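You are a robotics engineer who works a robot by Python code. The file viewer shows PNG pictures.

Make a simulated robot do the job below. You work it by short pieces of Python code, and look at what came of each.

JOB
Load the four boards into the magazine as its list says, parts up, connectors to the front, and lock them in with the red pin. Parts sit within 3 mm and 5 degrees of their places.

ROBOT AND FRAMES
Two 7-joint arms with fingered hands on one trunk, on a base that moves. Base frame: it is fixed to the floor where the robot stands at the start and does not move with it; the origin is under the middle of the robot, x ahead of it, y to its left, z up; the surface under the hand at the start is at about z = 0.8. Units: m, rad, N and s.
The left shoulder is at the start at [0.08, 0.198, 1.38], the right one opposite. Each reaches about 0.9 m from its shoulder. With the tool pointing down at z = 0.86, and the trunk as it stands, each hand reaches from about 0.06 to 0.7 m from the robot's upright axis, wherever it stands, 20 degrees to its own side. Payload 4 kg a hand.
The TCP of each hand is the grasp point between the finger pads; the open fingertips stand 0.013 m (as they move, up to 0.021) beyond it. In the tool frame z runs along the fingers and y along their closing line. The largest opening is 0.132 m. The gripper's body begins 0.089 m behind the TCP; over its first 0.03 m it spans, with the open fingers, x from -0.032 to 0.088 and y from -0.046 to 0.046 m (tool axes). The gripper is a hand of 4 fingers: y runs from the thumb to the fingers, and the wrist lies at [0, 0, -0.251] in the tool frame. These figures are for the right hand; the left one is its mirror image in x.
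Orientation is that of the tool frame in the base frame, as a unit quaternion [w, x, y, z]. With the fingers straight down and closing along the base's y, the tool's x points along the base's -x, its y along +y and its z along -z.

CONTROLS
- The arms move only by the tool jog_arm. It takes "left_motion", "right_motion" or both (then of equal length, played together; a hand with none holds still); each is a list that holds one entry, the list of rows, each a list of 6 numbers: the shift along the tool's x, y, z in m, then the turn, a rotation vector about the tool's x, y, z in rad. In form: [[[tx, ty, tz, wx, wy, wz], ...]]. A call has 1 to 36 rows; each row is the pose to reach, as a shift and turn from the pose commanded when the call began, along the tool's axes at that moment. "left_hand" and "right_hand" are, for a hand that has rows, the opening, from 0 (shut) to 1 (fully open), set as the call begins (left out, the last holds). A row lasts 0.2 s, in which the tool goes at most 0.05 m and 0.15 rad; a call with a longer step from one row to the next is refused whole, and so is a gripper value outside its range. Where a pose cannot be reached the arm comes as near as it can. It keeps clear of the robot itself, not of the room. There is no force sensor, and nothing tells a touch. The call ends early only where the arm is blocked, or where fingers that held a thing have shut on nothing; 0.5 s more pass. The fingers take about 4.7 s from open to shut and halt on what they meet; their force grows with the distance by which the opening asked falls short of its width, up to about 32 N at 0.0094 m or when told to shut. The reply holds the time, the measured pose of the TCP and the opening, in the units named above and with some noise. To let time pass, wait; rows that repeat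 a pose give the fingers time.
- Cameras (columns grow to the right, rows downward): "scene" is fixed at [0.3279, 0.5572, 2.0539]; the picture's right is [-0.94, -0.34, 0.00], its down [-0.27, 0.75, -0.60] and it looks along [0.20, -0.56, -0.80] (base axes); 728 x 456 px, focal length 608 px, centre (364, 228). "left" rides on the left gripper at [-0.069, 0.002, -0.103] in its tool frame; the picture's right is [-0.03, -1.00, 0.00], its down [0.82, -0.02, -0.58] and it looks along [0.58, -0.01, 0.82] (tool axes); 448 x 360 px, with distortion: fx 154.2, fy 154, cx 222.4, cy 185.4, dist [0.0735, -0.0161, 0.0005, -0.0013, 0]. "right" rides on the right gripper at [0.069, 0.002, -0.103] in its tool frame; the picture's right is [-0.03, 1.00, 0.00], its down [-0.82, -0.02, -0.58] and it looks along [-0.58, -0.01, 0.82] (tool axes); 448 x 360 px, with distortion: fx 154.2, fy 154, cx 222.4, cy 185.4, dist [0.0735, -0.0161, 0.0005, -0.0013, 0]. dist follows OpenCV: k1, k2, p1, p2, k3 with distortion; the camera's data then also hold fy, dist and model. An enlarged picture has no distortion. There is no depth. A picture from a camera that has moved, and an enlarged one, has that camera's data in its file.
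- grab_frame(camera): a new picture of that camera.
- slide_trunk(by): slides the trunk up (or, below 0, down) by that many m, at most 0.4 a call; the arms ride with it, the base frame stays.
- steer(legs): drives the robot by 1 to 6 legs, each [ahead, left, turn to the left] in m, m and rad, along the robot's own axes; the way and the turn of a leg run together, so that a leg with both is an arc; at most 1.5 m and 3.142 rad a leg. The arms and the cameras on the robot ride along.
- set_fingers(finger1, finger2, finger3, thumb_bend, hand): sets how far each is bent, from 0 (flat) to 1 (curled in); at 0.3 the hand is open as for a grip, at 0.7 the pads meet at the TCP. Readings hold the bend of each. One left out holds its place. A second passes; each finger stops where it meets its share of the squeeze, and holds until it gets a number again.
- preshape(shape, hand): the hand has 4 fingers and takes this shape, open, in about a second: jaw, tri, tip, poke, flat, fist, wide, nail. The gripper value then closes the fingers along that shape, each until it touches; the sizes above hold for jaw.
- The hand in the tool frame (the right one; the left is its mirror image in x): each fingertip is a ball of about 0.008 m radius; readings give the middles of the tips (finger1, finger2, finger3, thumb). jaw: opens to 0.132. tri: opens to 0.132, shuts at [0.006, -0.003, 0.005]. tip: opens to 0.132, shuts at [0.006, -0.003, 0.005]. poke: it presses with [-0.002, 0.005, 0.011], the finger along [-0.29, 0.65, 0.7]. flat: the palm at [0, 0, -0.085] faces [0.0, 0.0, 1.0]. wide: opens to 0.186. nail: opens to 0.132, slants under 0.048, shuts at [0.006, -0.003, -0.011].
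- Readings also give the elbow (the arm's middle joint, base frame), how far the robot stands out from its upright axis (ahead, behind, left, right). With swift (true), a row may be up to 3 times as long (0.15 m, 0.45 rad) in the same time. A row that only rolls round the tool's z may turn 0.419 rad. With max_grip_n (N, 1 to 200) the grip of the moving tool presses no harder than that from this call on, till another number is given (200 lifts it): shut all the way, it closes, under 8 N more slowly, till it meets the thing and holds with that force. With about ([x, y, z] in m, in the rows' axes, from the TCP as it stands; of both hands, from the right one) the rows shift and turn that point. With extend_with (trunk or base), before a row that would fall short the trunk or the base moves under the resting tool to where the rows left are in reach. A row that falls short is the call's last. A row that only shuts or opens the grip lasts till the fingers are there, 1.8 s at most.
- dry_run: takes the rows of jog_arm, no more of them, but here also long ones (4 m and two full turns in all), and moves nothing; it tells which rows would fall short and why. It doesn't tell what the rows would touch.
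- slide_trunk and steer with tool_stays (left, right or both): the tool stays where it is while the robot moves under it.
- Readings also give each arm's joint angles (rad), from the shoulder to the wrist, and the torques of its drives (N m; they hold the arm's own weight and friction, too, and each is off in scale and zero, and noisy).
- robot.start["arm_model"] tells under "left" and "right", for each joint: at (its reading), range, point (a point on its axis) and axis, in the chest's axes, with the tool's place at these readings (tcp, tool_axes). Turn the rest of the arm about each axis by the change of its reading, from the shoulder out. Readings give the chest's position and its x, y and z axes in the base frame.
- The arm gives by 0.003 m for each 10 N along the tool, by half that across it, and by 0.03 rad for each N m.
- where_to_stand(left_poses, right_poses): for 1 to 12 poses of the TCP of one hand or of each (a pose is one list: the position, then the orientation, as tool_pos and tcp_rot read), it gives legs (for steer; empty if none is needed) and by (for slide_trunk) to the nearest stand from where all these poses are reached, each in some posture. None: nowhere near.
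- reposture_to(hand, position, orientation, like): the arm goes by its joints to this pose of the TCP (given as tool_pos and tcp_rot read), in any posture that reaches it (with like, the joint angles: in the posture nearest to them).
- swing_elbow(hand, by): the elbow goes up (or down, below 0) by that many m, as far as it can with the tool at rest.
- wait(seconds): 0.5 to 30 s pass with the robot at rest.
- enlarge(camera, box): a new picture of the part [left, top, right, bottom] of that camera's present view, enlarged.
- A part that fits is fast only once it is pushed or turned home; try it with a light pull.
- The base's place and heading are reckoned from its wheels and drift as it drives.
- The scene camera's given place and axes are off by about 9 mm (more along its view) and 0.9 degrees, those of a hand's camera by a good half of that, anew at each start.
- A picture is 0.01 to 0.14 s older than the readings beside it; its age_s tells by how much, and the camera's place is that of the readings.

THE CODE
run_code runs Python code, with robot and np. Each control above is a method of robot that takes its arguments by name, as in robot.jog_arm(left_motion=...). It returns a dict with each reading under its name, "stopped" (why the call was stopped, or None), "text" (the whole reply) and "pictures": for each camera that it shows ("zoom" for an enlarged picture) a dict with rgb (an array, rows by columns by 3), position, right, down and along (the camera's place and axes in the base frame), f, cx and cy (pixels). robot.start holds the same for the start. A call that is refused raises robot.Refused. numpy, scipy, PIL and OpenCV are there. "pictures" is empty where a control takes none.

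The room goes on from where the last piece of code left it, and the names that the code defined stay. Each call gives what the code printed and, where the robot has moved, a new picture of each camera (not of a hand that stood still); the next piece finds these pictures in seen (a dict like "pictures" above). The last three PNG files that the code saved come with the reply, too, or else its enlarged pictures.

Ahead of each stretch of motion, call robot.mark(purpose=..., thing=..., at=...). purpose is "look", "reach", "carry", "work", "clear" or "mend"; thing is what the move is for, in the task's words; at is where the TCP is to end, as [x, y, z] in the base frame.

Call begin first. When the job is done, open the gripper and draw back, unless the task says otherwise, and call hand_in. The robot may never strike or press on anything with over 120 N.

Request:
begin()

```text
The code runs in /workdir/runs/start0.
t: 0.0
left_tool_pos: [0.383, 0.0676, 0.9875]
left_tcp_rot: [-0.001, -0.001, 1.0, -0.001]
left_finger_gap: 0.1319
left_shape: jaw
left_bend: [0.3, 0.3, 0.3, 0.3]
left_fingertips: [[-0.018, 0.0736, 0.005], [0.018, 0.0743, 0.0055], [0.0182, -0.0737, 0.0048], [-0.0179, -0.0745, 0.0058]]
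left_joint angles: [-0.405, -0.635, 1.342, 1.307, 1.995, 2.698, -2.313]
left_joint torques: [0.79, 5.96, 11.97, 4.66, -0.03, 0.07, 0.1]
left_elbow: [0.1137, 0.1814, 1.1432]
right_tool_pos: [0.3776, -0.2598, 0.9874]
right_tcp_rot: [-0.001, 0.0, 1.0, 0.001]
right_finger_gap: 0.1317
right_shape: jaw
right_bend: [0.3, 0.3, 0.3, 0.3]
right_fingertips: [[0.018, 0.0743, 0.0043], [-0.018, 0.0747, 0.005], [-0.0186, -0.0741, 0.0053], [0.0177, -0.0738, 0.005]]
right_joint angles: [0.204, -0.693, 1.285, 1.454, 1.904, 2.8, 0.129]
right_joint torques: [0.03, 4.88, 10.73, 5.22, -0.06, -0.17, 0.07]
right_elbow: [0.0972, -0.1996, 1.1302]
trunk travel left (down, up): [-0.79, 0.05]
robot x, y, heading: [-0.0025, -0.0027, 0.0]
stands out: [0.478, 0.275, 0.31, 0.342]
chest position: [0.0012, -0.0002, 1.3802]
chest axes: [[1.0, 0.0, -0.0011], [0.0, 1.0, 0.0003], [0.0011, -0.0003, 1.0]]
at 0 s; pictures: scene, right, left
```

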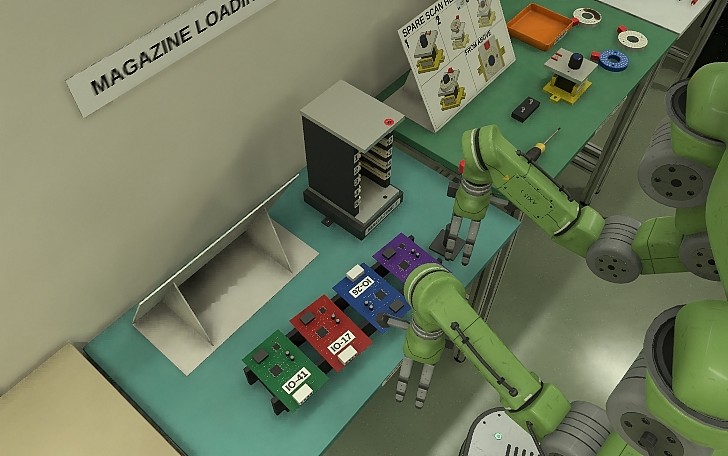

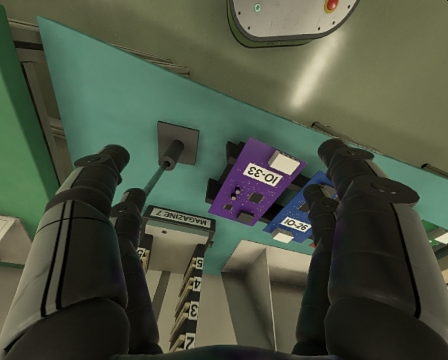

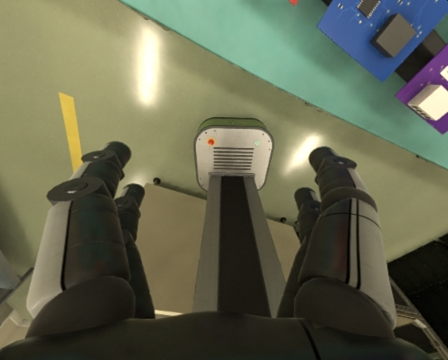

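```python
print(robot.start.keys())
print(robot.start['arm_model'])
for k,p in robot.start['pictures'].items():
    print(k,{a:b for a,b in p.items() if a!='rgb'})
from PIL import Image
def save(p,name,scale=1):
    im=Image.fromarray(p['rgb'] if isinstance(p,dict) else p)
    if scale!=1: im=im.resize((int(im.width*scale),int(im.height*scale)),Image.LANCZOS)
    im.save(name)
r=robot.enlarge(camera='scene',box=[280,70,430,250]); z1=r['pictures']['zoom']; print(r['text']); print({a:b for a,b in z1.items() if a!='rgb'}, z1['rgb'].shape)
save(z1,'z1.png')
r=robot.enlarge(camera='scene',box=[230,220,450,420]); z2=r['pictures']['zoom']; save(z2,'z2.png')
r=robot.enlarge(camera='scene',box=[120,160,330,380]); z3=r['pictures']['zoom']; save(z3,'z3.png')
```

```text
dict_keys(['stopped', 'text', 't', 'left_tool_pos', 'left_tcp_rot', 'left_finger_gap', 'left_shape', 'left_bend', 'left_fingertips', 'left_joint angles', 'left_joint torques', 'left_elbow', 'right_tool_pos', 'right_tcp_rot', 'right_finger_gap', 'right_shape', 'right_bend', 'right_fingertips', 'right_joint angles', 'right_joint torques', 'right_elbow', 'trunk travel left (down, up)', 'robot x, y, heading', 'stands out', 'chest position', 'chest axes', 'pictures', 'arm_model'])
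{'left': {'at': [-0.40422, -0.6353, 1.34163, 1.30708, 1.99543, 2.69776, -2.31256], 'range': [[-1.8675, 1.8675], [-1.15192, 2.16421], [-0.45379, 1.65806], [0.03491, 2.56563], [-2.86234, 2.86234], [-2.86234, 2.86234], [-3.00197, 3.00197]], 'point': [[0.0783, 0.198, 0.1002], [0.0784, 0.198, 0.0002], [-0.013, 0.2371, -0.1351], [0.1125, 0.1835, -0.2394], [0.2078, 0.1427, -0.23], [0.3801, 0.069, -0.1409], [0.3802, 0.0689, -0.2109]], 'axis': [[-0.0011, 0.0003, 1.0], [-0.3933, -0.9194, -0.0001], [-0.3933, -0.9194, -0.0001], [-0.3933, -0.9194, -0.0001], [-0.8303, 0.3552, -0.4294], [-0.5865, 0.6389, 0.4978], [-0.0022, 0.0017, 1.0]], 'slides': [False, False, False, False, False, False, False], 'tcp': [0.3806, 0.0686, -0.3922], 'tool_axes': [[-1.0, -0.0006, -0.0022], [-0.0006, 1.0, -0.0017], [0.0022, -0.0017, -1.0]]}, 'right': {'at': [0.20403, -0.69359, 1.28456, 1.45368, 1.90363, 2.79933, 0.12881], 'range': [[-1.8675, 1.8675], [-1.15192, 2.16421], [-0.45379, 1.65806], [0.03491, 2.56563], [-2.86234, 2.86234], [-2.86234, 2.86234], [-3.00197, 3.00197]], 'point': [[0.0783, -0.197, 0.1003], [0.0784, -0.1971, 0.0003], [-0.0265, -0.1754, -0.129], [0.0945, -0.2004, -0.2482], [0.1957, -0.2213, -0.2356], [0.3764, -0.2587, -0.1407], [0.3765, -0.2587, -0.2107]], 'axis': [[0.0011, -0.0003, -1.0], [-0.2026, -0.9793, 0.0001], [-0.2026, -0.9793, 0.0001], [-0.2026, -0.9793, 0.0001], [0.8709, -0.1801, 0.4573], [0.8594, 0.1111, -0.4991], [0.0013, -0.0003, -1.0]], 'slides': [False, False, False, False, False, False, False], 'tcp': [0.3767, -0.2588, -0.3921], 'tool_axes': [[-1.0, 0.0, -0.0013], [0.0, 1.0, -0.0003], [0.0013, -0.0003, -1.0]]}}
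scene {'position': array([0.3279, 0.5572, 2.0539]), 'right': array([-0.9401, -0.341 ,  0.    ]), 'down': array([-0.2726,  0.7515, -0.6007]), 'along': array([ 0.2049, -0.5647, -0.7994]), 'f': 608.1, 'cx': 364.0, 'cy': 228.0, 'age_s': 0.081}
right {'position': array([ 0.3095, -0.2578,  1.0901]), 'right': array([2.470e-02, 9.997e-01, 9.000e-04]), 'down': array([ 0.8164, -0.0206,  0.5771]), 'along': array([ 0.577 , -0.0135, -0.8167]), 'f': 154.2, 'cx': 222.4, 'cy': 185.4, 'fy': 154.0, 'dist': array([ 0.0735, -0.0161,  0.0005, -0.0013,  0.    ]), 'model': 'radial', 'age_s': 0.038}
left {'position': array([0.4526, 0.0688, 1.0904]), 'right': array([ 2.610e-02, -9.997e-01, -1.000e-04]), 'down': array([-0.8159, -0.0214,  0.5778]), 'along': array([-0.5776, -0.015 , -0.8162]), 'f': 154.2, 'cx': 222.4, 'cy': 185.4, 'fy': 154.0, 'dist': array([ 0.0735, -0.0161,  0.0005, -0.0013,  0.    ]), 'model': 'radial', 'age_s': 0.034}
2.53 times; it has an f, cx and cy of its own
{'position': array([0.3279, 0.5572, 2.0539]), 'right': array([-0.9401, -0.341 ,  0.    ]), 'down': array([-0.2726,  0.7515, -0.6007]), 'along': array([ 0.2049, -0.5647, -0.7994]), 'f': 1540.5, 'cx': 386.8, 'cy': 400.3, 'age_s': 0.081} (456, 728, 3)
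at 0 s; pictures: z1.png, z2.png, z3.png
```

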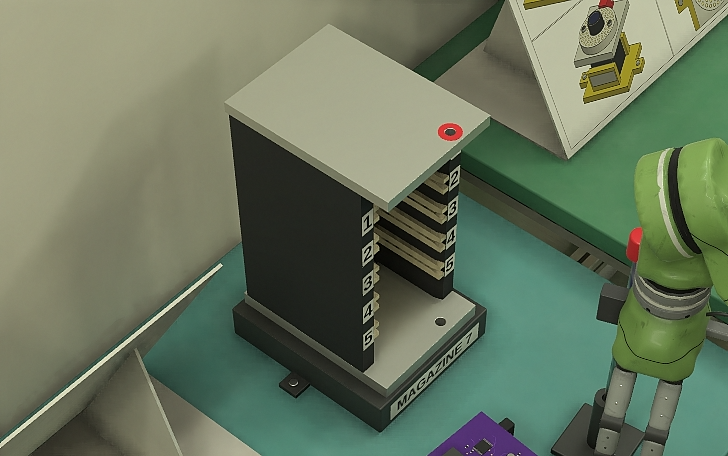

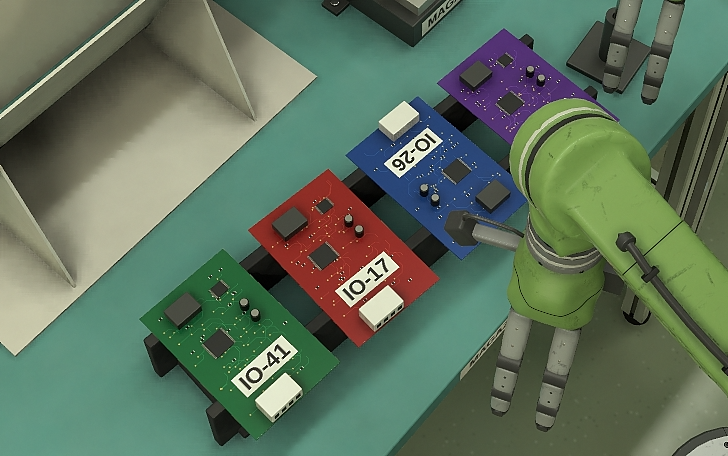

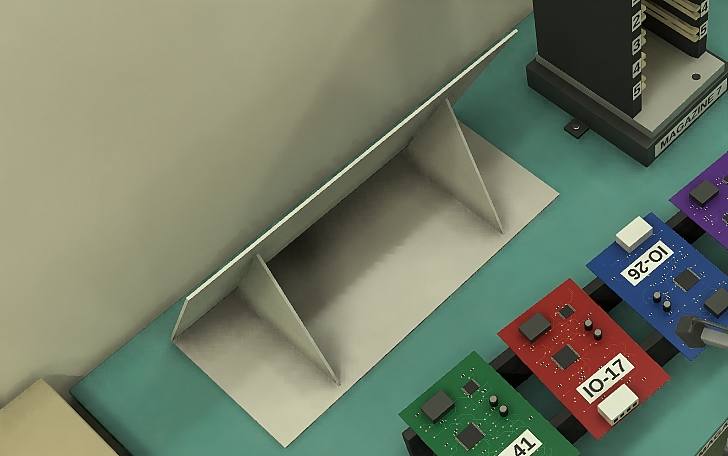

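```python
import cv2
from scipy.spatial.transform import Rotation as Rot
def ray(p,u,v):
    if 'dist' in p and p.get('dist') is not None:
        K=np.array([[p['f'],0,p['cx']],[0,p.get('fy',p['f']),p['cy']],[0,0,1]])
        xy=cv2.undistortPointsIter(np.array([[[u,v]]],float),K,np.array(p['dist']),None,None,(3,100,1e-9))[0,0]
    else:
        xy=[(u-p['cx'])/p['f'],(v-p['cy'])/p.get('fy',p['f'])]
    d=np.array(p['along'])+xy[0]*np.array(p['right'])+xy[1]*np.array(p['down'])
    return np.array(p['position']),d/np.linalg.norm(d)
def onz(p,u,v,z):
    o,d=ray(p,u,v); return o+d*(z-o[2])/d[2]
def proj(p,X):
    X=np.atleast_2d(X)-np.array(p['position'])
    c=np.stack([X@np.array(p['right']),X@np.array(p['down']),X@np.array(p['along'])],1)
    K=np.array([[p['f'],0,p['cx']],[0,p.get('fy',p['f']),p['cy']],[0,0,1]])
    d=np.array(p['dist']) if p.get('dist') is not None else np.zeros(5)
    return cv2.projectPoints(c,np.zeros(3),np.zeros(3),K,d)[0][:,0]
def tri(*obs):
    A=np.zeros((3,3));b=np.zeros(3);R=[]
    for p,u,v in obs:
        o,d=ray(p,u,v);M=np.eye(3)-np.outer(d,d);A+=M;b+=M@o;R.append((M,o))
    X=np.linalg.solve(A,b)
    return X,[round(float(np.linalg.norm(M@(X-o))),4) for M,o in R]
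np.set_printoptions(precision=4,suppress=True)
def zoom(cam,box,name=None):
    p=robot.enlarge(camera=cam,box=list(box))['pictures']['zoom']
    if name: save(p,name)
    return p
print([onz(z3,*uv,0.8) for uv in [(172,341),(286,446),(559,194)]])
zr1=zoom('right',[120,190,330,360],'a.png')
zr2=zoom('right',[140,100,340,260],'b.png')
z4=zoom('scene',[120,270,200,340],'c.png')
print(zr1['rgb'].shape)
```

```text
[array([1.0562, 0.1151, 0.8   ]), array([0.8747, 0.1806, 0.8   ]), array([ 0.7276, -0.2149,  0.8   ])]
(358, 448, 3)
at 0 s; pictures: a.png, b.png, c.png
```

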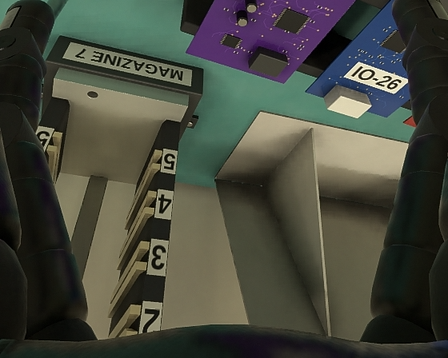

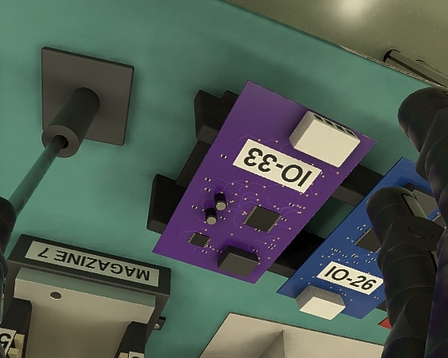

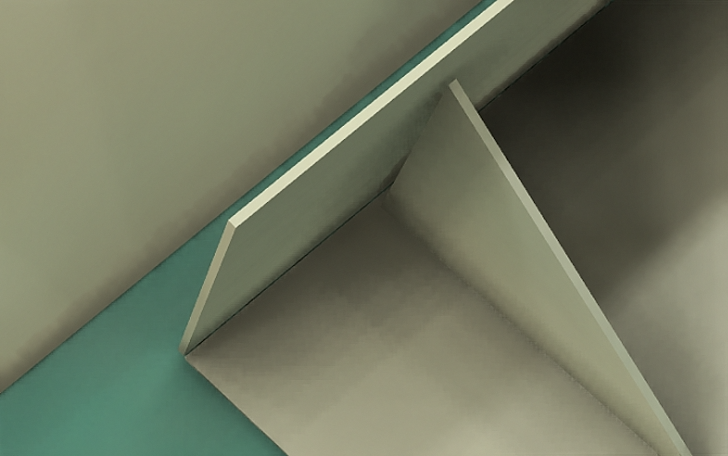

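```python
S=robot.start['pictures']['scene']; R0=robot.start['pictures']['right']; L0=robot.start['pictures']['left']
th=np.radians(-20.4); ex=np.array([np.cos(th),np.sin(th),0]); ey=np.array([-np.sin(th),np.cos(th),0]); ez=np.array([0,0,1.])
B=np.stack([ex,ey,ez],1)
def b(X): return np.array(X)@B
def onplane(p,u,v,n,c):
    o,d=ray(p,u,v); return o+d*(c-o@n)/(d@n)
print('card corner tri',tri((z3,559,194),(zr1,261,112)))
print('purple far corner', tri((z2,437,83),(zr2,258,286)), tri((z2,503,28),(zr2,152,253)))
print('blue', tri((z2,417,96),(zr2,277,293)))
print('hole', tri((z1,440,322),(zr1,93,94)))
P=[onz(z3,*uv,0.8) for uv in [(172,341),(286,446),(559,194),(70,392),(533,14)]]
print(b(P))
yl=b(P[0])[1]; yr=b(P[2])[1]
print('card top',b(onplane(z3,188,298,ey,yl)),b(onplane(z3,517,30,ey,yr)))
print('bench front', b(onz(S,322,456,0.8)), b(onz(S,521,226,0.8)))
zoom('scene',[0,0,300,190],'a.png')
zoom('scene',[400,130,560,290],'b.png')
zoom('scene',[350,340,450,420],'c.png');
```

```text
card corner tri (array([ 0.7246, -0.2105,  0.7994]), [0.0048, 0.0048])
purple far corner (array([ 0.5805, -0.1995,  0.8729]), [0.0057, 0.0057]) (array([ 0.5414, -0.2972,  0.8639]), [0.0043, 0.0043])
blue (array([ 0.5948, -0.1792,  0.8701]), [0.0058, 0.0058])
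hole (array([ 0.6208, -0.4086,  0.843 ]), [0.0018, 0.0018])
[[ 0.9499  0.476   0.8   ]
 [ 0.7568  0.4742  0.8   ]
 [ 0.7568  0.0521  0.8   ]
 [ 0.9833  0.5854  0.8   ]
 [ 0.9837 -0.1407  0.8   ]]
card top [0.7897 0.476  1.0763] [0.7954 0.0521 1.067 ]
bench front [0.416  0.4105 0.8   ] [ 0.4178 -0.3493  0.8   ]
at 0 s; pictures: a.png, b.png, c.png
```

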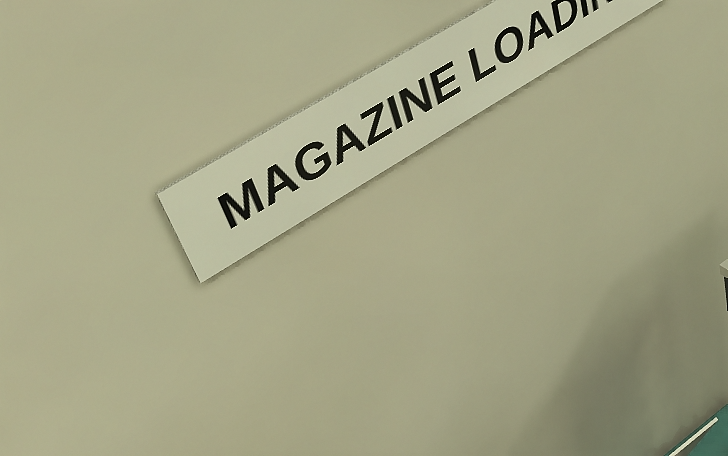

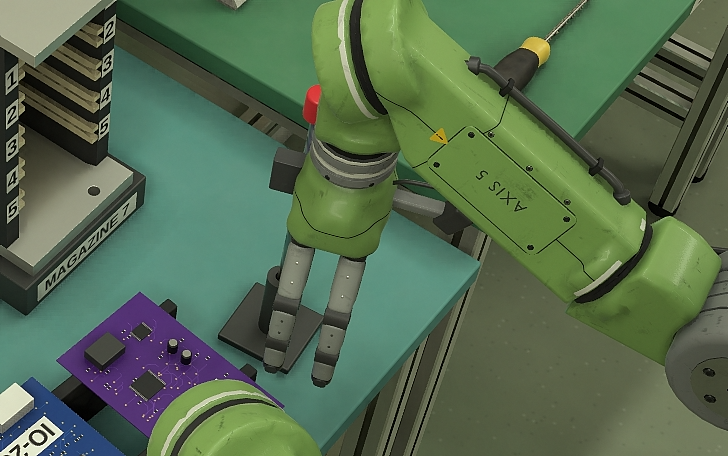

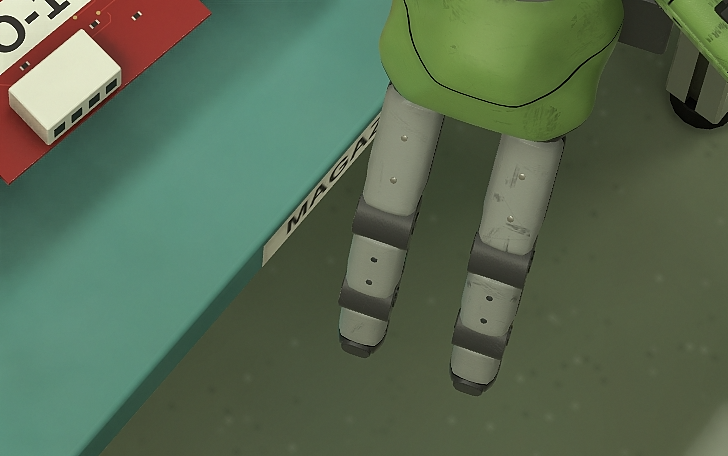

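```python
zs_mag_top=zoom('scene',[292,75,413,155],'a.png')
zs_mag_mid=zoom('scene',[320,130,440,206],'b.png')
zs_mag_bot=zoom('scene',[295,170,415,246],'c.png')
```

```text
at 0 s; pictures: a.png, b.png, c.png
```

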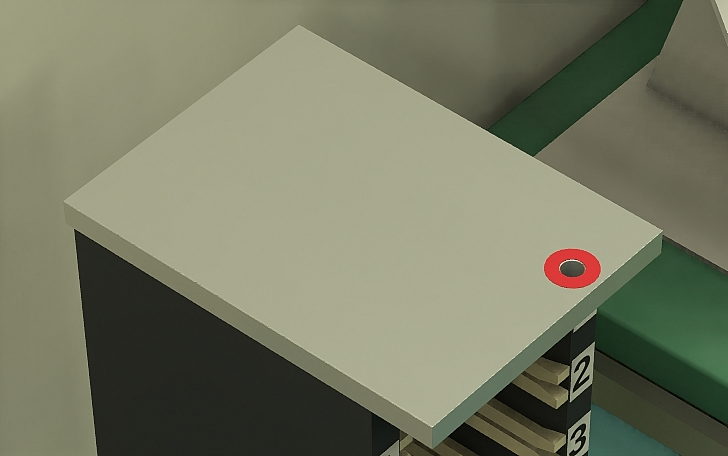

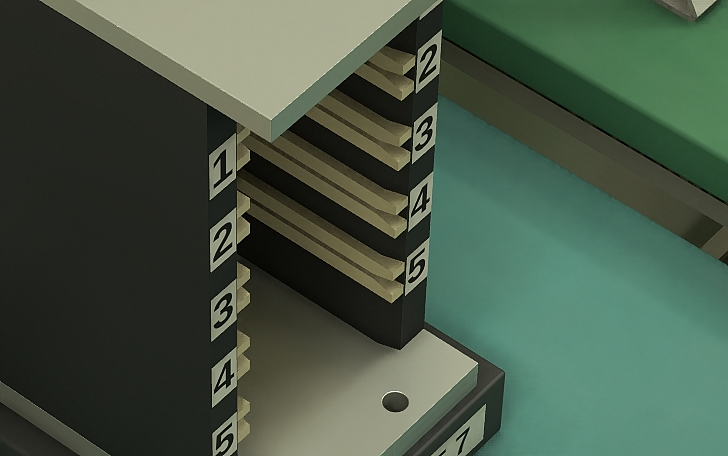

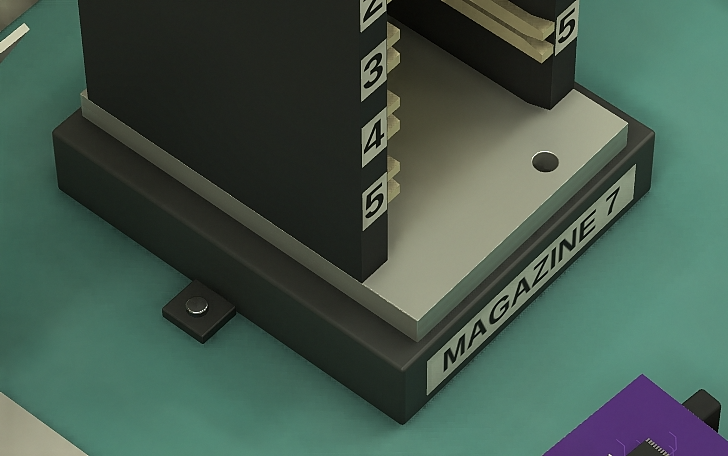

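```python
zs_g=zoom('scene',[225,325,355,420],'a.png')
zs_r=zoom('scene',[280,255,440,378],'b.png')
zs_p=zoom('scene',[355,215,475,291],'c.png')
```

```text
at 0 s; pictures: a.png, b.png, c.png
```

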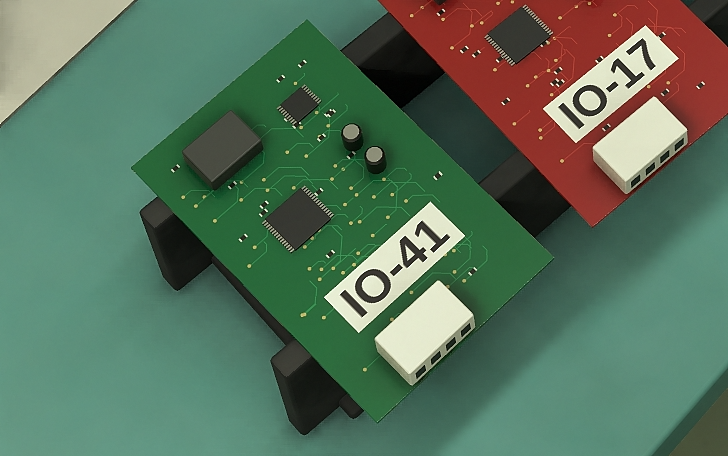

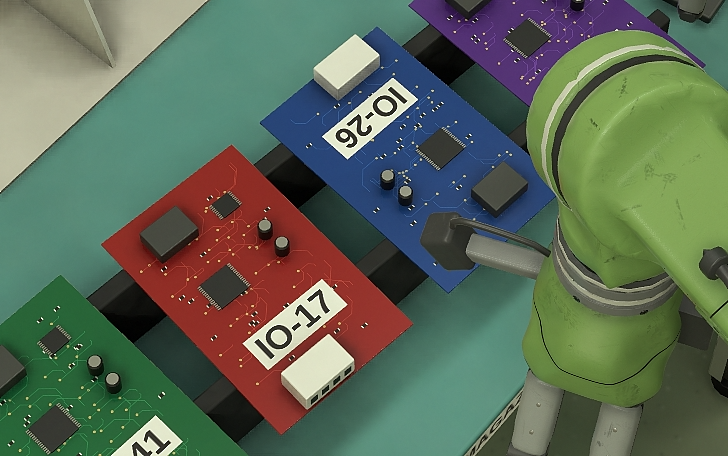

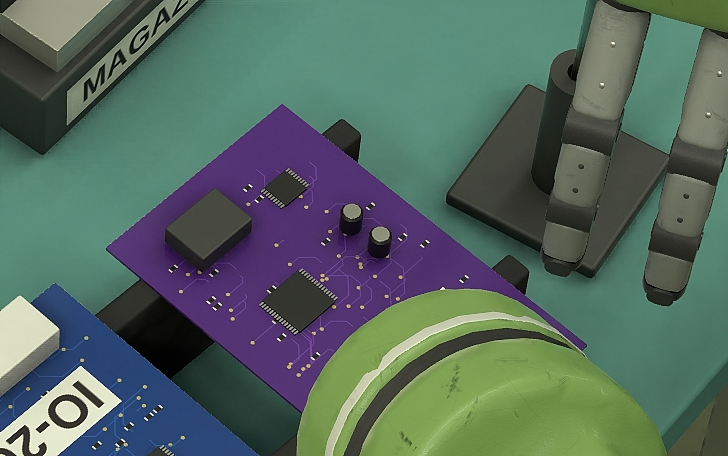

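```python
def height_over(p,foot,top,z0=0.8):
    F=onz(p,*foot,z0); o,d=ray(p,*top)
    t=((F-o)[:2]@d[:2])/(d[:2]@d[:2]); return F,o+d*t
print('rail',height_over(zs_g,(303,436),(287,377)))
for zb in [0.866]:
    G=[onz(zs_g,*uv,zb) for uv in [(131,168),(306,19),(554,258),(378,422)]]
    Rr=[onz(zs_r,*uv,zb) for uv in [(101,244),(232,145),(412,324),(281,434)]]
    Bl=[onz(zs_r,*uv,zb) for uv in [(260,123),(378,27),(448,293)]]
    Pu=[onz(zs_p,*uv,zb) for uv in [(106,248),(282,104),(587,346)]]
    for n,X in zip('GRBP',[G,Rr,Bl,Pu]): print(n,b(X))
print('mag base',b([onz(zs_mag_bot,*uv,0.8) for uv in [(58,188),(403,425),(650,190)]]))
print(height_over(zs_mag_bot,(403,425),(403,368)))
print('plate',b([onz(zs_mag_bot,*uv,0.852) for uv in [(80,94),(417,322),(628,122),(545,161),(362,283),(387,260),(551,109),(575,87)]]))
for z in [1.08,1.09,1.1]:
    print('top',b([onz(zs_mag_top,*uv,z) for uv in [(64,202),(433,428),(663,232),(572,268),(299,25)]]))
print('pin base',b([onz(zs_p,*uv,0.806) for uv in [(446,196),(529,84),(670,157),(594,273)]]))
print('pin base',b([onz(zr2,*uv,0.806) for uv in [(41,47),(134,66),(124,145),(44,130)]]))
```

```text
rail (array([0.6522, 0.1957, 0.8   ]), array([0.6513, 0.1949, 0.8684]))
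G [[0.6627 0.3872 0.866 ]
 [0.656  0.2864 0.866 ]
 [0.4936 0.2981 0.866 ]
 [0.501  0.3984 0.866 ]]
R [[0.6515 0.2565 0.866 ]
 [0.6383 0.1565 0.866 ]
 [0.4781 0.1773 0.866 ]
 [0.4907 0.2765 0.866 ]]
B [[0.6357 0.1339 0.866 ]
 [0.6263 0.0331 0.866 ]
 [0.4748 0.1485 0.866 ]]
P [[ 0.6224  0.0077  0.866 ]
 [ 0.6133 -0.0925  0.866 ]
 [ 0.4516 -0.0774  0.866 ]]
mag base [[ 0.9027 -0.0458  0.8   ]
 [ 0.7016 -0.0465  0.8   ]
 [ 0.7014 -0.2153  0.8   ]]
(array([ 0.6414, -0.2881,  0.8   ]), array([ 0.6412, -0.2881,  0.8404]))
plate [[ 0.8993 -0.062   0.852 ]
 [ 0.7068 -0.0618  0.852 ]
 [ 0.7077 -0.2037  0.852 ]
 [ 0.7212 -0.1635  0.852 ]
 [ 0.7376 -0.0626  0.852 ]
 [ 0.7376 -0.0786  0.852 ]
 [ 0.7377 -0.1879  0.852 ]
 [ 0.7377 -0.2045  0.852 ]]
top [[ 0.9246 -0.0867  1.08  ]
 [ 0.7257 -0.0868  1.08  ]
 [ 0.7258 -0.232   1.08  ]
 [ 0.7408 -0.1915  1.08  ]
 [ 0.9251 -0.2326  1.08  ]]
top [[ 0.9163 -0.0792  1.09  ]
 [ 0.7194 -0.0794  1.09  ]
 [ 0.7195 -0.2231  1.09  ]
 [ 0.7344 -0.183   1.09  ]
 [ 0.9167 -0.2237  1.09  ]]
top [[ 0.9079 -0.0718  1.1   ]
 [ 0.7132 -0.0719  1.1   ]
 [ 0.7132 -0.2141  1.1   ]
 [ 0.7279 -0.1745  1.1   ]
 [ 0.9084 -0.2147  1.1   ]]
pin base [[ 0.5567 -0.1361  0.806 ]
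 [ 0.5647 -0.206   0.806 ]
 [ 0.4969 -0.2133  0.806 ]
 [ 0.4872 -0.1444  0.806 ]]
pin base [[ 0.478  -0.2175  0.806 ]
 [ 0.4687 -0.1465  0.806 ]
 [ 0.5398 -0.1379  0.806 ]
 [ 0.5482 -0.208   0.806 ]]
at 0 s; pictures: none, as the robot has not moved
```

```python
from scipy.optimize import least_squares
AM=robot.start['arm_model']
def fk(h,q,pts=False):
    m=AM[h]; R=np.eye(3); t=np.zeros(3); P=[];A=[]
    for i in range(7):
        a=np.array(m['axis'][i]);a/=np.linalg.norm(a); p=np.array(m['point'][i])
        P.append(R@p+t);A.append(R@a)
        Ri=cv2.Rodrigues(a*(q[i]-m['at'][i]))[0]
        t=R@(p-Ri@p)+t; R=R@Ri
    X=R@np.array(m['tcp'])+t; Rt=R@np.array(m['tool_axes']).T
    return (X,Rt,np.array(P),np.array(A)) if pts else (X,Rt)
def ik(h,X,R,q0,it=60):
    lo,hi=np.array(AM[h]['range']).T; q=np.array(q0,float)
    for _ in range(it):
        x,r,P,A=fk(h,q,True)
        e=np.r_[X-x,0.3*Rot.from_matrix(R@r.T).as_rotvec()]
        if np.linalg.norm(e)<1e-4: break
        J=np.r_[np.cross(A,x-P).T,0.3*A.T]
        w=np.ones(7)
        for k in range(3):
            Jw=J*w; dq=w*(Jw.T@np.linalg.solve(Jw@Jw.T+1e-4*np.eye(6),e))
            bad=((q+dq<lo)|(q+dq>hi))&(w>0)&((q-lo<1e-3)|(hi-q<1e-3))
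            if not bad.any(): break
            w[bad]=0
        dq*=min(1,0.3/np.abs(dq).max()); q=np.clip(q+dq,lo,hi)
    return q,np.linalg.norm(e)
def Rz(a): return Rot.from_euler('z',a,degrees=True).as_matrix()
def Ry(a): return Rot.from_euler('y',a,degrees=True).as_matrix()
def Rx(a): return Rot.from_euler('x',a,degrees=True).as_matrix()
D0=np.diag([-1.,1,-1])
def ori(yaw,pitch,roll=0):  # bench frame; pitch = fingers swung forward from straight down
    return Rz(yaw)@Ry(-pitch)@D0@Rz(roll)
def simpath(h,q,way,chest,n=12,show=True):
    for (X0,a0),(X1,a1) in zip(way[:-1],way[1:]):
        worst=0
        for s in np.linspace(0,1,n+1)[1:]:
            X=np.array(X0)*(1-s)+np.array(X1)*s; a=np.array(a0)*(1-s)+np.array(a1)*s
            q,e=ik(h,X-chest,ori(*a),q); worst=max(worst,e)
        if show: print(X1,a1,np.round(q,2),round(worst,4),'elbow',np.round(fk(h,q,True)[2][3]+chest,2))
    return q
ql=np.array(robot.start['left_joint angles']); qr=np.array(robot.start['right_joint angles'])
for ch in [np.array([0.10,-0.05,1.38])]:
    print(ch)
    simpath('left',ql,[(ch+[0.38,0.068,-0.392],(0,0,0)),((0.6,0.2,1.15),(0,25,0)),((0.87,0.26,1.15),(0,25,0)),((0.65,0.15,1.15),(0,10,0)),((0.606,0.086,0.92),(-5,-20,0)),((0.606,0.086,0.866),(-5,-20,0)),((0.6,0.086,0.95),(-5,-20,0)),((0.55,0.0,0.95),(180,-20,0)),((0.59,-0.133,0.89),(180,-20,0)),((0.7,-0.133,0.89),(180,-20,0)),((0.7,-0.133,1.05),(180,-20,0)),((0.72,-0.133,1.05),(180,-45,0)),((0.52,0.347,0.866),(176,-20,0)),((0.48,-0.03,0.866),(176,-20,0))],ch)
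    for roll in [0,180,-180]:
        print(roll)
        simpath('right',qr,[(ch+[0.377,-0.259,-0.392],(0,0,0)),((0.45,-0.23,1.1),(35,90,roll)),((0.515,-0.177,1.1),(35,90,roll)),((0.515,-0.177,1.2),(35,90,roll)),((0.55,-0.4,1.3),(20,90,roll)),((0.72,-0.163,1.42),(35,90,roll)),((0.72,-0.163,1.14),(35,90,roll))],ch)
```

```text
[ 0.1  -0.05  1.38]
(0.6, 0.2, 1.15) (0, 25, 0) [ 0.16 -0.49  1.54  1.34  2.18  2.56 -2.72] 0.0 elbow [0.26 0.16 1.18]
(0.87, 0.26, 1.15) (0, 25, 0) [ 0.19  0.89  0.56  0.53  2.62  1.88 -2.34] 0.0 elbow [0.47 0.2  1.29]
(0.65, 0.15, 1.15) (0, 10, 0) [ 0.   -0.05  1.62  0.63  1.97  2.73 -2.75] 0.0 elbow [0.34 0.15 1.25]
(0.606, 0.086, 0.92) (-5, -20, 0) [-0.13  0.26  0.88  0.46  2.13  2.56 -2.55] 0.0 elbow [0.39 0.12 1.18]
(0.606, 0.086, 0.866) (-5, -20, 0) [-0.13  0.34  0.63  0.53  2.28  2.36 -2.4 ] 0.0001 elbow [0.39 0.12 1.16]
(0.6, 0.086, 0.95) (-5, -20, 0) [-0.14  0.2   1.05  0.4   2.04  2.66 -2.63] 0.0001 elbow [0.38 0.12 1.2 ]
(0.55, 0.0, 0.95) (180, -20, 0) [-0.48 -0.07  0.2   2.01  2.13  2.31  1.14] 0.0001 elbow [0.22 0.13 1.05]
(0.59, -0.133, 0.89) (180, -20, 0) [-0.71  0.27  0.02  1.58  2.27  1.96  1.6 ] 0.0 elbow [0.28 0.06 1.07]
(0.7, -0.133, 0.89) (180, -20, 0) [-0.57  0.6  -0.07  1.19  2.43  1.72  1.62] 0.0 elbow [0.36 0.03 1.12]
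(0.7, -0.133, 1.05) (180, -20, 0) [-0.57  0.62  0.16  1.36  2.08  2.33  1.2 ] 0.0 elbow [0.38 0.02 1.15]
(0.72, -0.133, 1.05) (180, -45, 0) [-0.66  0.42  0.09  1.62  2.14  1.77  1.57] 0.0 elbow [0.32 0.04 1.1 ]
(0.52, 0.347, 0.866) (176, -20, 0) [ 0.68 -0.07  0.07  1.87  2.73  1.97  0.22] 0.0 elbow [0.2  0.16 1.04]
(0.48, -0.03, 0.866) (176, -20, 0) [-0.67 -0.21  0.05  2.04  2.32  1.93  1.52] 0.0 elbow [0.16 0.16 1.04]
0
(0.45, -0.23, 1.1) (35, 90, 0) [ 0.66 -0.32  0.44  2.57  2.86  2.86 -0.21] 0.2126 elbow [ 0.18 -0.25  1.06]
(0.515, -0.177, 1.1) (35, 90, 0) [ 0.22 -1.15  0.84  1.72  2.12 -0.9   3.  ] 0.2122 elbow [ 0.01 -0.21  1.14]
(0.515, -0.177, 1.2) (35, 90, 0) [-0.01 -1.15  0.66  2.11  2.   -0.54  3.  ] 0.0874 elbow [-0.02 -0.25  1.15]
(0.55, -0.4, 1.3) (20, 90, 0) [ 0.7  -1.15  1.66  1.08  2.28 -1.07  3.  ] 0.1603 elbow [ 0.15 -0.22  1.18]
(0.72, -0.163, 1.42) (35, 90, 0) [ 0.   -1.15  1.66  1.36  2.08 -0.49  3.  ] 0.1765 elbow [ 0.14 -0.25  1.18]
(0.72, -0.163, 1.14) (35, 90, 0) [ 0.13 -0.74  1.66  0.5   2.1  -0.86  3.  ] 0.165 elbow [ 0.22 -0.25  1.18]
180
(0.45, -0.23, 1.1) (35, 90, 180) [ 0.66 -0.32  0.44  2.57  2.86  2.86  2.93] 0.2126 elbow [ 0.18 -0.25  1.06]
(0.515, -0.177, 1.1) (35, 90, 180) [ 0.51 -0.08  0.29  2.57  2.86  2.86  3.  ] 0.2155 elbow [ 0.23 -0.27  1.06]
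code7:25: RuntimeWarning: divide by zero encountered in scalar divide
  dq*=min(1,0.3/np.abs(dq).max()); q=np.clip(q+dq,lo,hi)
(0.515, -0.177, 1.2) (35, 90, 180) [ 0.48 -0.08  0.46  2.57  2.86  2.86  3.  ] 0.2127 elbow [ 0.25 -0.28  1.07]
(0.55, -0.4, 1.3) (20, 90, 180) [ 0.84  0.6  -0.11  2.57  2.86  2.86  3.  ] 0.1889 elbow [ 0.32 -0.4   1.11]
(0.72, -0.163, 1.42) (35, 90, 180) [ 0.3   1.3  -0.45  2.2   2.86  2.86  3.  ] 0.2054 elbow [ 0.48 -0.34  1.25]
(0.72, -0.163, 1.14) (35, 90, 180) [ 0.37  0.76 -0.45  2.46  2.86  2.86  3.  ] 0.2516 elbow [ 0.37 -0.32  1.11]
-180
(0.45, -0.23, 1.1) (35, 90, -180) [ 0.55 -0.21  0.54  2.57  2.86  2.86 -3.  ] 0.2208 elbow [ 0.22 -0.27  1.07]
(0.515, -0.177, 1.1) (35, 90, -180) [ 0.52 -0.83  0.43  2.1   1.89 -1.33  0.51] 0.2196 elbow [ 0.04 -0.17  1.1 ]
(0.515, -0.177, 1.2) (35, 90, -180) [ 0.52 -0.89  0.62  2.28  1.77 -1.39  0.87] 0.0001 elbow [ 0.06 -0.18  1.1 ]
(0.55, -0.4, 1.3) (20, 90, -180) [ 1.06 -0.43  0.94  1.9   1.99 -1.76  1.38] 0.0 elbow [ 0.2  -0.28  1.1 ]
(0.72, -0.163, 1.42) (35, 90, -180) [ 0.18  0.    1.09  1.56  1.27 -1.46  1.63] 0.0 elbow [ 0.34 -0.28  1.17]
(0.72, -0.163, 1.14) (35, 90, -180) [ 0.18 -0.25  0.55  1.63  1.5  -0.99  0.75] 0.0 elbow [ 0.22 -0.25  1.07]
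at 0 s; pictures: none, as the robot has not moved
```

```python
print('casters',onz(L0,157,181,0.03),onz(L0,283,220,0.03),'cart',onz(L0,146,183,0.15),onz(L0,295,225,0.15),'crate',onz(L0,390,258,0.0))
print('base',[onz(L0,*uv,0.25) for uv in [(205,128),(262,128),(196,160),(272,160),(205,190),(260,190)]])
zoom('left',[120,100,330,280],'a.png')
def simpath(h,q,way,chest,hd=0,n=12,show=True):
    Rc=Rz(hd)
    for (X0,a0),(X1,a1) in zip(way[:-1],way[1:]):
        worst=0
        for s in np.linspace(0,1,n+1)[1:]:
            X=np.array(X0)*(1-s)+np.array(X1)*s; a=np.array(a0)*(1-s)+np.array(a1)*s
            q,e=ik(h,Rc.T@(X-chest),Rc.T@ori(*a),q); worst=max(worst,e)
        if show: print(X1,a1,np.round(q,2),round(worst,4),'elbow',np.round(Rc@fk(h,q,True)[2][3]+chest,2))
    return q
ch=np.array([0.05,-0.03,1.38]);hd=-15
simpath('left',ql,[(ch+Rz(hd)@[0.38,0.068,-0.392],(hd,0,0)),((0.6,0.2,1.15),(0,25,0)),((0.87,0.26,1.15),(0,25,0)),((0.65,0.15,1.15),(0,10,0)),((0.606,0.086,0.92),(-5,-20,0)),((0.606,0.086,0.866),(-5,-20,0)),((0.6,0.086,0.95),(-5,-20,0)),((0.55,0.0,0.95),(180,-20,0)),((0.59,-0.133,0.89),(180,-20,0)),((0.7,-0.133,0.89),(180,-20,0)),((0.7,-0.133,1.05),(180,-20,0)),((0.72,-0.133,1.05),(180,-45,0)),((0.52,0.347,0.866),(176,-20,0)),((0.48,-0.03,0.866),(176,-20,0))],ch,hd)
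for roll in [0,180,-180]:
  for yaw in [10,35]:
    print(roll,yaw)
    simpath('right',qr,[(ch+Rz(hd)@[0.377,-0.259,-0.392],(hd,0,0)),((0.42,-0.36,1.08),(-10,50,roll/2)),((0.45,-0.23,1.1),(yaw,90,roll)),((0.515,-0.177,1.1),(yaw,90,roll)),((0.515,-0.177,1.2),(yaw,90,roll)),((0.5,-0.4,1.3),(0,90,roll)),((0.72,-0.163,1.42),(yaw,90,roll)),((0.72,-0.163,1.14),(yaw,90,roll))],ch,hd)
```

```text
casters [-0.2676  0.5831  0.03  ] [-0.7005 -0.5595  0.03  ] cart [-0.2059  0.6064  0.15  ] [-0.6295 -0.6087  0.15  ] crate [-1.3207 -1.9673  0.    ]
base [array([0.2244, 0.154 , 0.25  ]), array([ 0.2315, -0.1442,  0.25  ]), array([0.0393, 0.2153, 0.25  ]), array([ 0.0505, -0.2363,  0.25  ]), array([-0.1837,  0.1708,  0.25  ]), array([-0.1737, -0.2032,  0.25  ])]
(0.6, 0.2, 1.15) (0, 25, 0) [ 0.45 -0.48  1.54  1.32  2.2   2.55 -2.73] 0.0 elbow [0.26 0.16 1.18]
(0.87, 0.26, 1.15) (0, 25, 0) [ 0.46  0.91  0.55  0.51  2.63  1.87 -2.35] 0.0 elbow [0.47 0.2  1.29]
(0.65, 0.15, 1.15) (0, 10, 0) [ 0.28 -0.05  1.62  0.62  1.98  2.72 -2.75] 0.0 elbow [0.34 0.14 1.25]
(0.606, 0.086, 0.92) (-5, -20, 0) [ 0.14  0.27  0.89  0.45  2.13  2.54 -2.55] 0.0 elbow [0.39 0.12 1.18]
(0.606, 0.086, 0.866) (-5, -20, 0) [ 0.14  0.34  0.64  0.52  2.28  2.35 -2.41] 0.0001 elbow [0.39 0.11 1.16]
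(0.6, 0.086, 0.95) (-5, -20, 0) [ 0.14  0.21  1.05  0.38  2.05  2.65 -2.64] 0.0001 elbow [0.38 0.12 1.2 ]
(0.55, 0.0, 0.95) (180, -20, 0) [-0.19 -0.09  0.22  2.01  2.14  2.3   1.12] 0.0001 elbow [0.22 0.12 1.05]
(0.59, -0.133, 0.89) (180, -20, 0) [-0.44  0.25  0.04  1.59  2.28  1.96  1.59] 0.0 elbow [0.27 0.06 1.07]
(0.7, -0.133, 0.89) (180, -20, 0) [-0.3   0.58 -0.05  1.2   2.43  1.72  1.6 ] 0.0 elbow [0.35 0.03 1.11]
(0.7, -0.133, 1.05) (180, -20, 0) [-0.3   0.6   0.19  1.36  2.09  2.34  1.19] 0.0 elbow [0.38 0.01 1.15]
(0.72, -0.133, 1.05) (180, -45, 0) [-0.38  0.4   0.11  1.62  2.15  1.77  1.56] 0.0 elbow [0.32 0.03 1.1 ]
(0.52, 0.347, 0.866) (176, -20, 0) [ 0.95 -0.06  0.09  1.84  2.73  1.97  0.2 ] 0.0 elbow [0.2  0.16 1.05]
(0.48, -0.03, 0.866) (176, -20, 0) [-0.39 -0.23  0.07  2.04  2.33  1.92  1.5 ] 0.0 elbow [0.15 0.16 1.05]
0 10
(0.42, -0.36, 1.08) (-10, 50, 0.0) [ 0.24 -0.56  0.43  2.43  2.85  1.75  0.78] 0.0 elbow [ 0.01 -0.2   1.07]
(0.45, -0.23, 1.1) (10, 90, 0) [-0.07 -1.15  0.82  1.84  1.91 -0.42  3.  ] 0.0383 elbow [-0.1  -0.21  1.14]
(0.515, -0.177, 1.1) (10, 90, 0) [-0.37 -1.12  1.14  1.54  1.76 -0.08  3.  ] 0.0104 elbow [-0.04 -0.25  1.14]
(0.515, -0.177, 1.2) (10, 90, 0) [-0.42 -1.15  1.22  1.63  1.71  0.    3.  ] 0.0434 elbow [-0.03 -0.26  1.15]
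(0.5, -0.4, 1.3) (0, 90, 0) [ 0.29 -1.15  1.65  1.21  2.03 -0.56  3.  ] 0.1066 elbow [ 0.04 -0.22  1.18]
(0.72, -0.163, 1.42) (10, 90, 0) [-0.35  0.84 -0.23  2.14  2.84  1.4   1.14] 0.1135 elbow [ 0.32 -0.22  1.15]
(0.72, -0.163, 1.14) (10, 90, 0) [-0.42  0.43 -0.45  1.97  2.86  0.44  1.62] 0.0254 elbow [ 0.18 -0.22  1.06]
0 35
(0.42, -0.36, 1.08) (-10, 50, 0.0) [ 0.24 -0.56  0.43  2.43  2.85  1.75  0.78] 0.0 elbow [ 0.01 -0.2   1.07]
(0.45, -0.23, 1.1) (35, 90, 0) [ 0.28 -1.15  1.66  0.68  2.28 -1.43  3.  ] 0.1202 elbow [ 0.04 -0.22  1.18]
(0.515, -0.177, 1.1) (35, 90, 0) [ 0.01 -1.15  1.66  0.81  2.15 -1.05  3.  ] 0.062 elbow [ 0.04 -0.23  1.18]
(0.515, -0.177, 1.2) (35, 90, 0) [-0.08 -1.15  1.66  0.98  2.15 -0.91  3.  ] 0.0769 elbow [ 0.04 -0.23  1.18]
(0.5, -0.4, 1.3) (0, 90, 0) [ 0.29 -1.15  1.66  1.21  2.03 -0.56  3.  ] 0.1066 elbow [ 0.04 -0.22  1.18]
(0.72, -0.163, 1.42) (35, 90, 0) [-0.22 -1.15  1.66  1.32  2.08 -0.5   3.  ] 0.2337 elbow [ 0.03 -0.24  1.18]
(0.72, -0.163, 1.14) (35, 90, 0) [-0.14 -0.16  1.51  0.03  2.08 -0.86  3.  ] 0.2245 elbow [ 0.22 -0.26  1.21]
180 10
(0.42, -0.36, 1.08) (-10, 50, 90.0) [ 0.24 -0.39  0.17  2.57  2.82  1.82  2.34] 0.0 elbow [ 0.02 -0.21  1.05]
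(0.45, -0.23, 1.1) (10, 90, 180) [ 0.52 -0.09  0.32  2.57  2.86  2.86  3.  ] 0.2402 elbow [ 0.12 -0.28  1.06]
(0.515, -0.177, 1.1) (10, 90, 180) [0.29 0.13 0.08 2.57 2.86 2.71 3.  ] 0.2719 elbow [ 0.15 -0.29  1.06]
(0.515, -0.177, 1.2) (10, 90, 180) [0.34 0.22 0.21 2.57 2.86 2.86 3.  ] 0.2696 elbow [ 0.19 -0.32  1.08]
(0.5, -0.4, 1.3) (0, 90, 180) [ 0.65  0.69 -0.18  2.57  2.86  2.86  3.  ] 0.2432 elbow [ 0.21 -0.42  1.12]
(0.72, -0.163, 1.42) (10, 90, 180) [-0.    1.34 -0.45  2.05  2.86  2.52  3.  ] 0.2826 elbow [ 0.38 -0.32  1.27]
(0.72, -0.163, 1.14) (10, 90, 180) [-0.03  0.83 -0.45  2.23  2.86  2.31  3.  ] 0.3177 elbow [ 0.29 -0.29  1.13]
180 35
(0.42, -0.36, 1.08) (-10, 50, 90.0) [ 0.24 -0.39  0.17  2.57  2.82  1.82  2.34] 0.0 elbow [ 0.02 -0.21  1.05]
(0.45, -0.23, 1.1) (35, 90, 180) [0.31 0.12 0.07 2.57 2.86 2.86 3.  ] 0.2118 elbow [ 0.15 -0.29  1.06]
(0.515, -0.177, 1.1) (35, 90, 180) [ 0.15  0.34 -0.16  2.57  2.86  2.78  3.  ] 0.2288 elbow [ 0.19 -0.29  1.06]
(0.515, -0.177, 1.2) (35, 90, 180) [ 0.16  0.47 -0.11  2.57  2.86  2.86  3.  ] 0.2261 elbow [ 0.23 -0.31  1.09]
(0.5, -0.4, 1.3) (0, 90, 180) [ 0.65  0.69 -0.18  2.57  2.86  2.86  3.  ] 0.2042 elbow [ 0.21 -0.42  1.12]
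(0.72, -0.163, 1.42) (35, 90, 180) [ 0.04  1.43 -0.45  1.93  2.86  2.86  3.  ] 0.2322 elbow [ 0.39 -0.34  1.29]
(0.72, -0.163, 1.14) (35, 90, 180) [-0.07  0.92 -0.45  2.1   2.86  2.45  3.  ] 0.271 elbow [ 0.31 -0.29  1.14]
-180 10
(0.42, -0.36, 1.08) (-10, 50, -90.0) [ 0.24 -0.59  0.47  2.4   2.86  1.73 -0.78] 0.0001 elbow [ 0.01 -0.2   1.07]
(0.45, -0.23, 1.1) (10, 90, -180) [-0.01 -1.13  0.8   1.9   1.71 -0.49  0.11] 0.0383 elbow [-0.09 -0.2   1.14]
(0.515, -0.177, 1.1) (10, 90, -180) [-0.37 -1.08  1.08  1.58  1.46 -0.08  0.15] 0.0 elbow [-0.04 -0.25  1.13]
(0.515, -0.177, 1.2) (10, 90, -180) [-0.37 -1.15  1.2   1.81  0.33 -0.35  1.43] 0.0001 elbow [-0.03 -0.25  1.15]
(0.5, -0.4, 1.3) (0, 90, -180) [ 0.48 -0.88  1.32  1.8   1.28 -1.12  1.18] 0.0 elbow [ 0.06 -0.22  1.14]
(0.72, -0.163, 1.42) (10, 90, -180) [-0.35 -0.07  1.51  0.93  0.37 -0.93  1.73] 0.0 elbow [ 0.23 -0.23  1.23]
(0.72, -0.163, 1.14) (10, 90, -180) [-0.35 -0.27  0.99  1.04  0.49 -0.25  1.21] 0.0001 elbow [ 0.17 -0.23  1.12]
-180 35
(0.42, -0.36, 1.08) (-10, 50, -90.0) [ 0.24 -0.59  0.47  2.4   2.86  1.73 -0.78] 0.0001 elbow [ 0.01 -0.2   1.07]
(0.45, -0.23, 1.1) (35, 90, -180) [ 0.41 -0.86  0.86  1.68  1.98 -1.52  0.56] 0.1203 elbow [ 0.   -0.18  1.1 ]
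(0.515, -0.177, 1.1) (35, 90, -180) [ 0.07 -0.75  0.86  1.59  1.77 -1.11  0.47] 0.0 elbow [ 0.02 -0.22  1.09]
(0.515, -0.177, 1.2) (35, 90, -180) [ 0.07 -0.83  1.08  1.73  1.61 -1.17  0.81] 0.0001 elbow [ 0.03 -0.23  1.11]
(0.5, -0.4, 1.3) (0, 90, -180) [ 0.48 -0.89  1.33  1.8   1.28 -1.12  1.17] 0.0 elbow [ 0.06 -0.22  1.14]
(0.72, -0.163, 1.42) (35, 90, -180) [-0.11  0.16  1.34  0.82  1.28 -1.19  1.26] 0.0 elbow [ 0.27 -0.27  1.24]
(0.72, -0.163, 1.14) (35, 90, -180) [-0.11 -0.06  0.87  0.93  1.63 -0.9   0.49] 0.0 elbow [ 0.21 -0.26  1.12]
at 0 s; pictures: a.png
```

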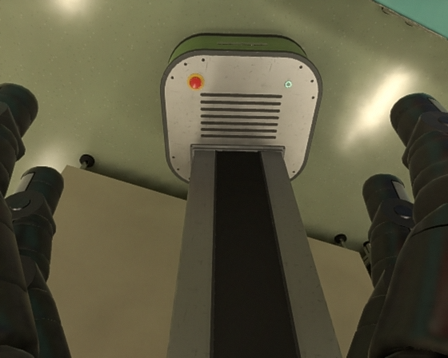

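```python
import time, pickle
t0=time.time()
r=robot.grab_frame(camera='right'); print(r.keys()); print(r['text'])
r=robot.enlarge(camera='right',box=[130,190,230,270]); print(r.keys(), r['text'],{a:b_ for a,b_ in r['pictures']['zoom'].items() if a!='rgb'})
save(r['pictures']['zoom'],'a.png',2)
r=robot.enlarge(camera='right',box=[60,130,160,210]); print({a:b_ for a,b_ in r['pictures']['zoom'].items() if a!='rgb'})
save(r['pictures']['zoom'],'b.png',2)
print(time.time()-t0)
print('neighbour bench', b(onz(S,660,60,0.8)), b(onz(S,565,168,0.8)), b(onz(S,400,132,0.8)))
```

```text
dict_keys(['stopped', 'text', 'taken', 'pictures'])
taken
dict_keys(['stopped', 'text', '4.56 times; it has an f, cx and cy of its own', 'pictures']) 4.56 times; it has an f, cx and cy of its own {'position': array([ 0.3095, -0.2578,  1.0901]), 'right': array([0.0247, 0.9997, 0.0009]), 'down': array([ 0.8164, -0.0206,  0.5771]), 'along': array([ 0.577 , -0.0135, -0.8167]), 'f': 703.8, 'cx': 412.1, 'cy': -20.3, 'age_s': 0.038}
{'position': array([ 0.3095, -0.2578,  1.0901]), 'right': array([0.0247, 0.9997, 0.0009]), 'down': array([ 0.8164, -0.0206,  0.5771]), 'along': array([ 0.577 , -0.0135, -0.8167]), 'f': 702.5, 'cx': 711.6, 'cy': 247.8, 'age_s': 0.038}
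2.3789095878601074
neighbour bench [ 0.4314 -1.2267  0.8   ] [ 0.4316 -0.6035  0.8   ] [ 0.8703 -0.4177  0.8   ]
at 0 s; pictures: a.png, b.png
```

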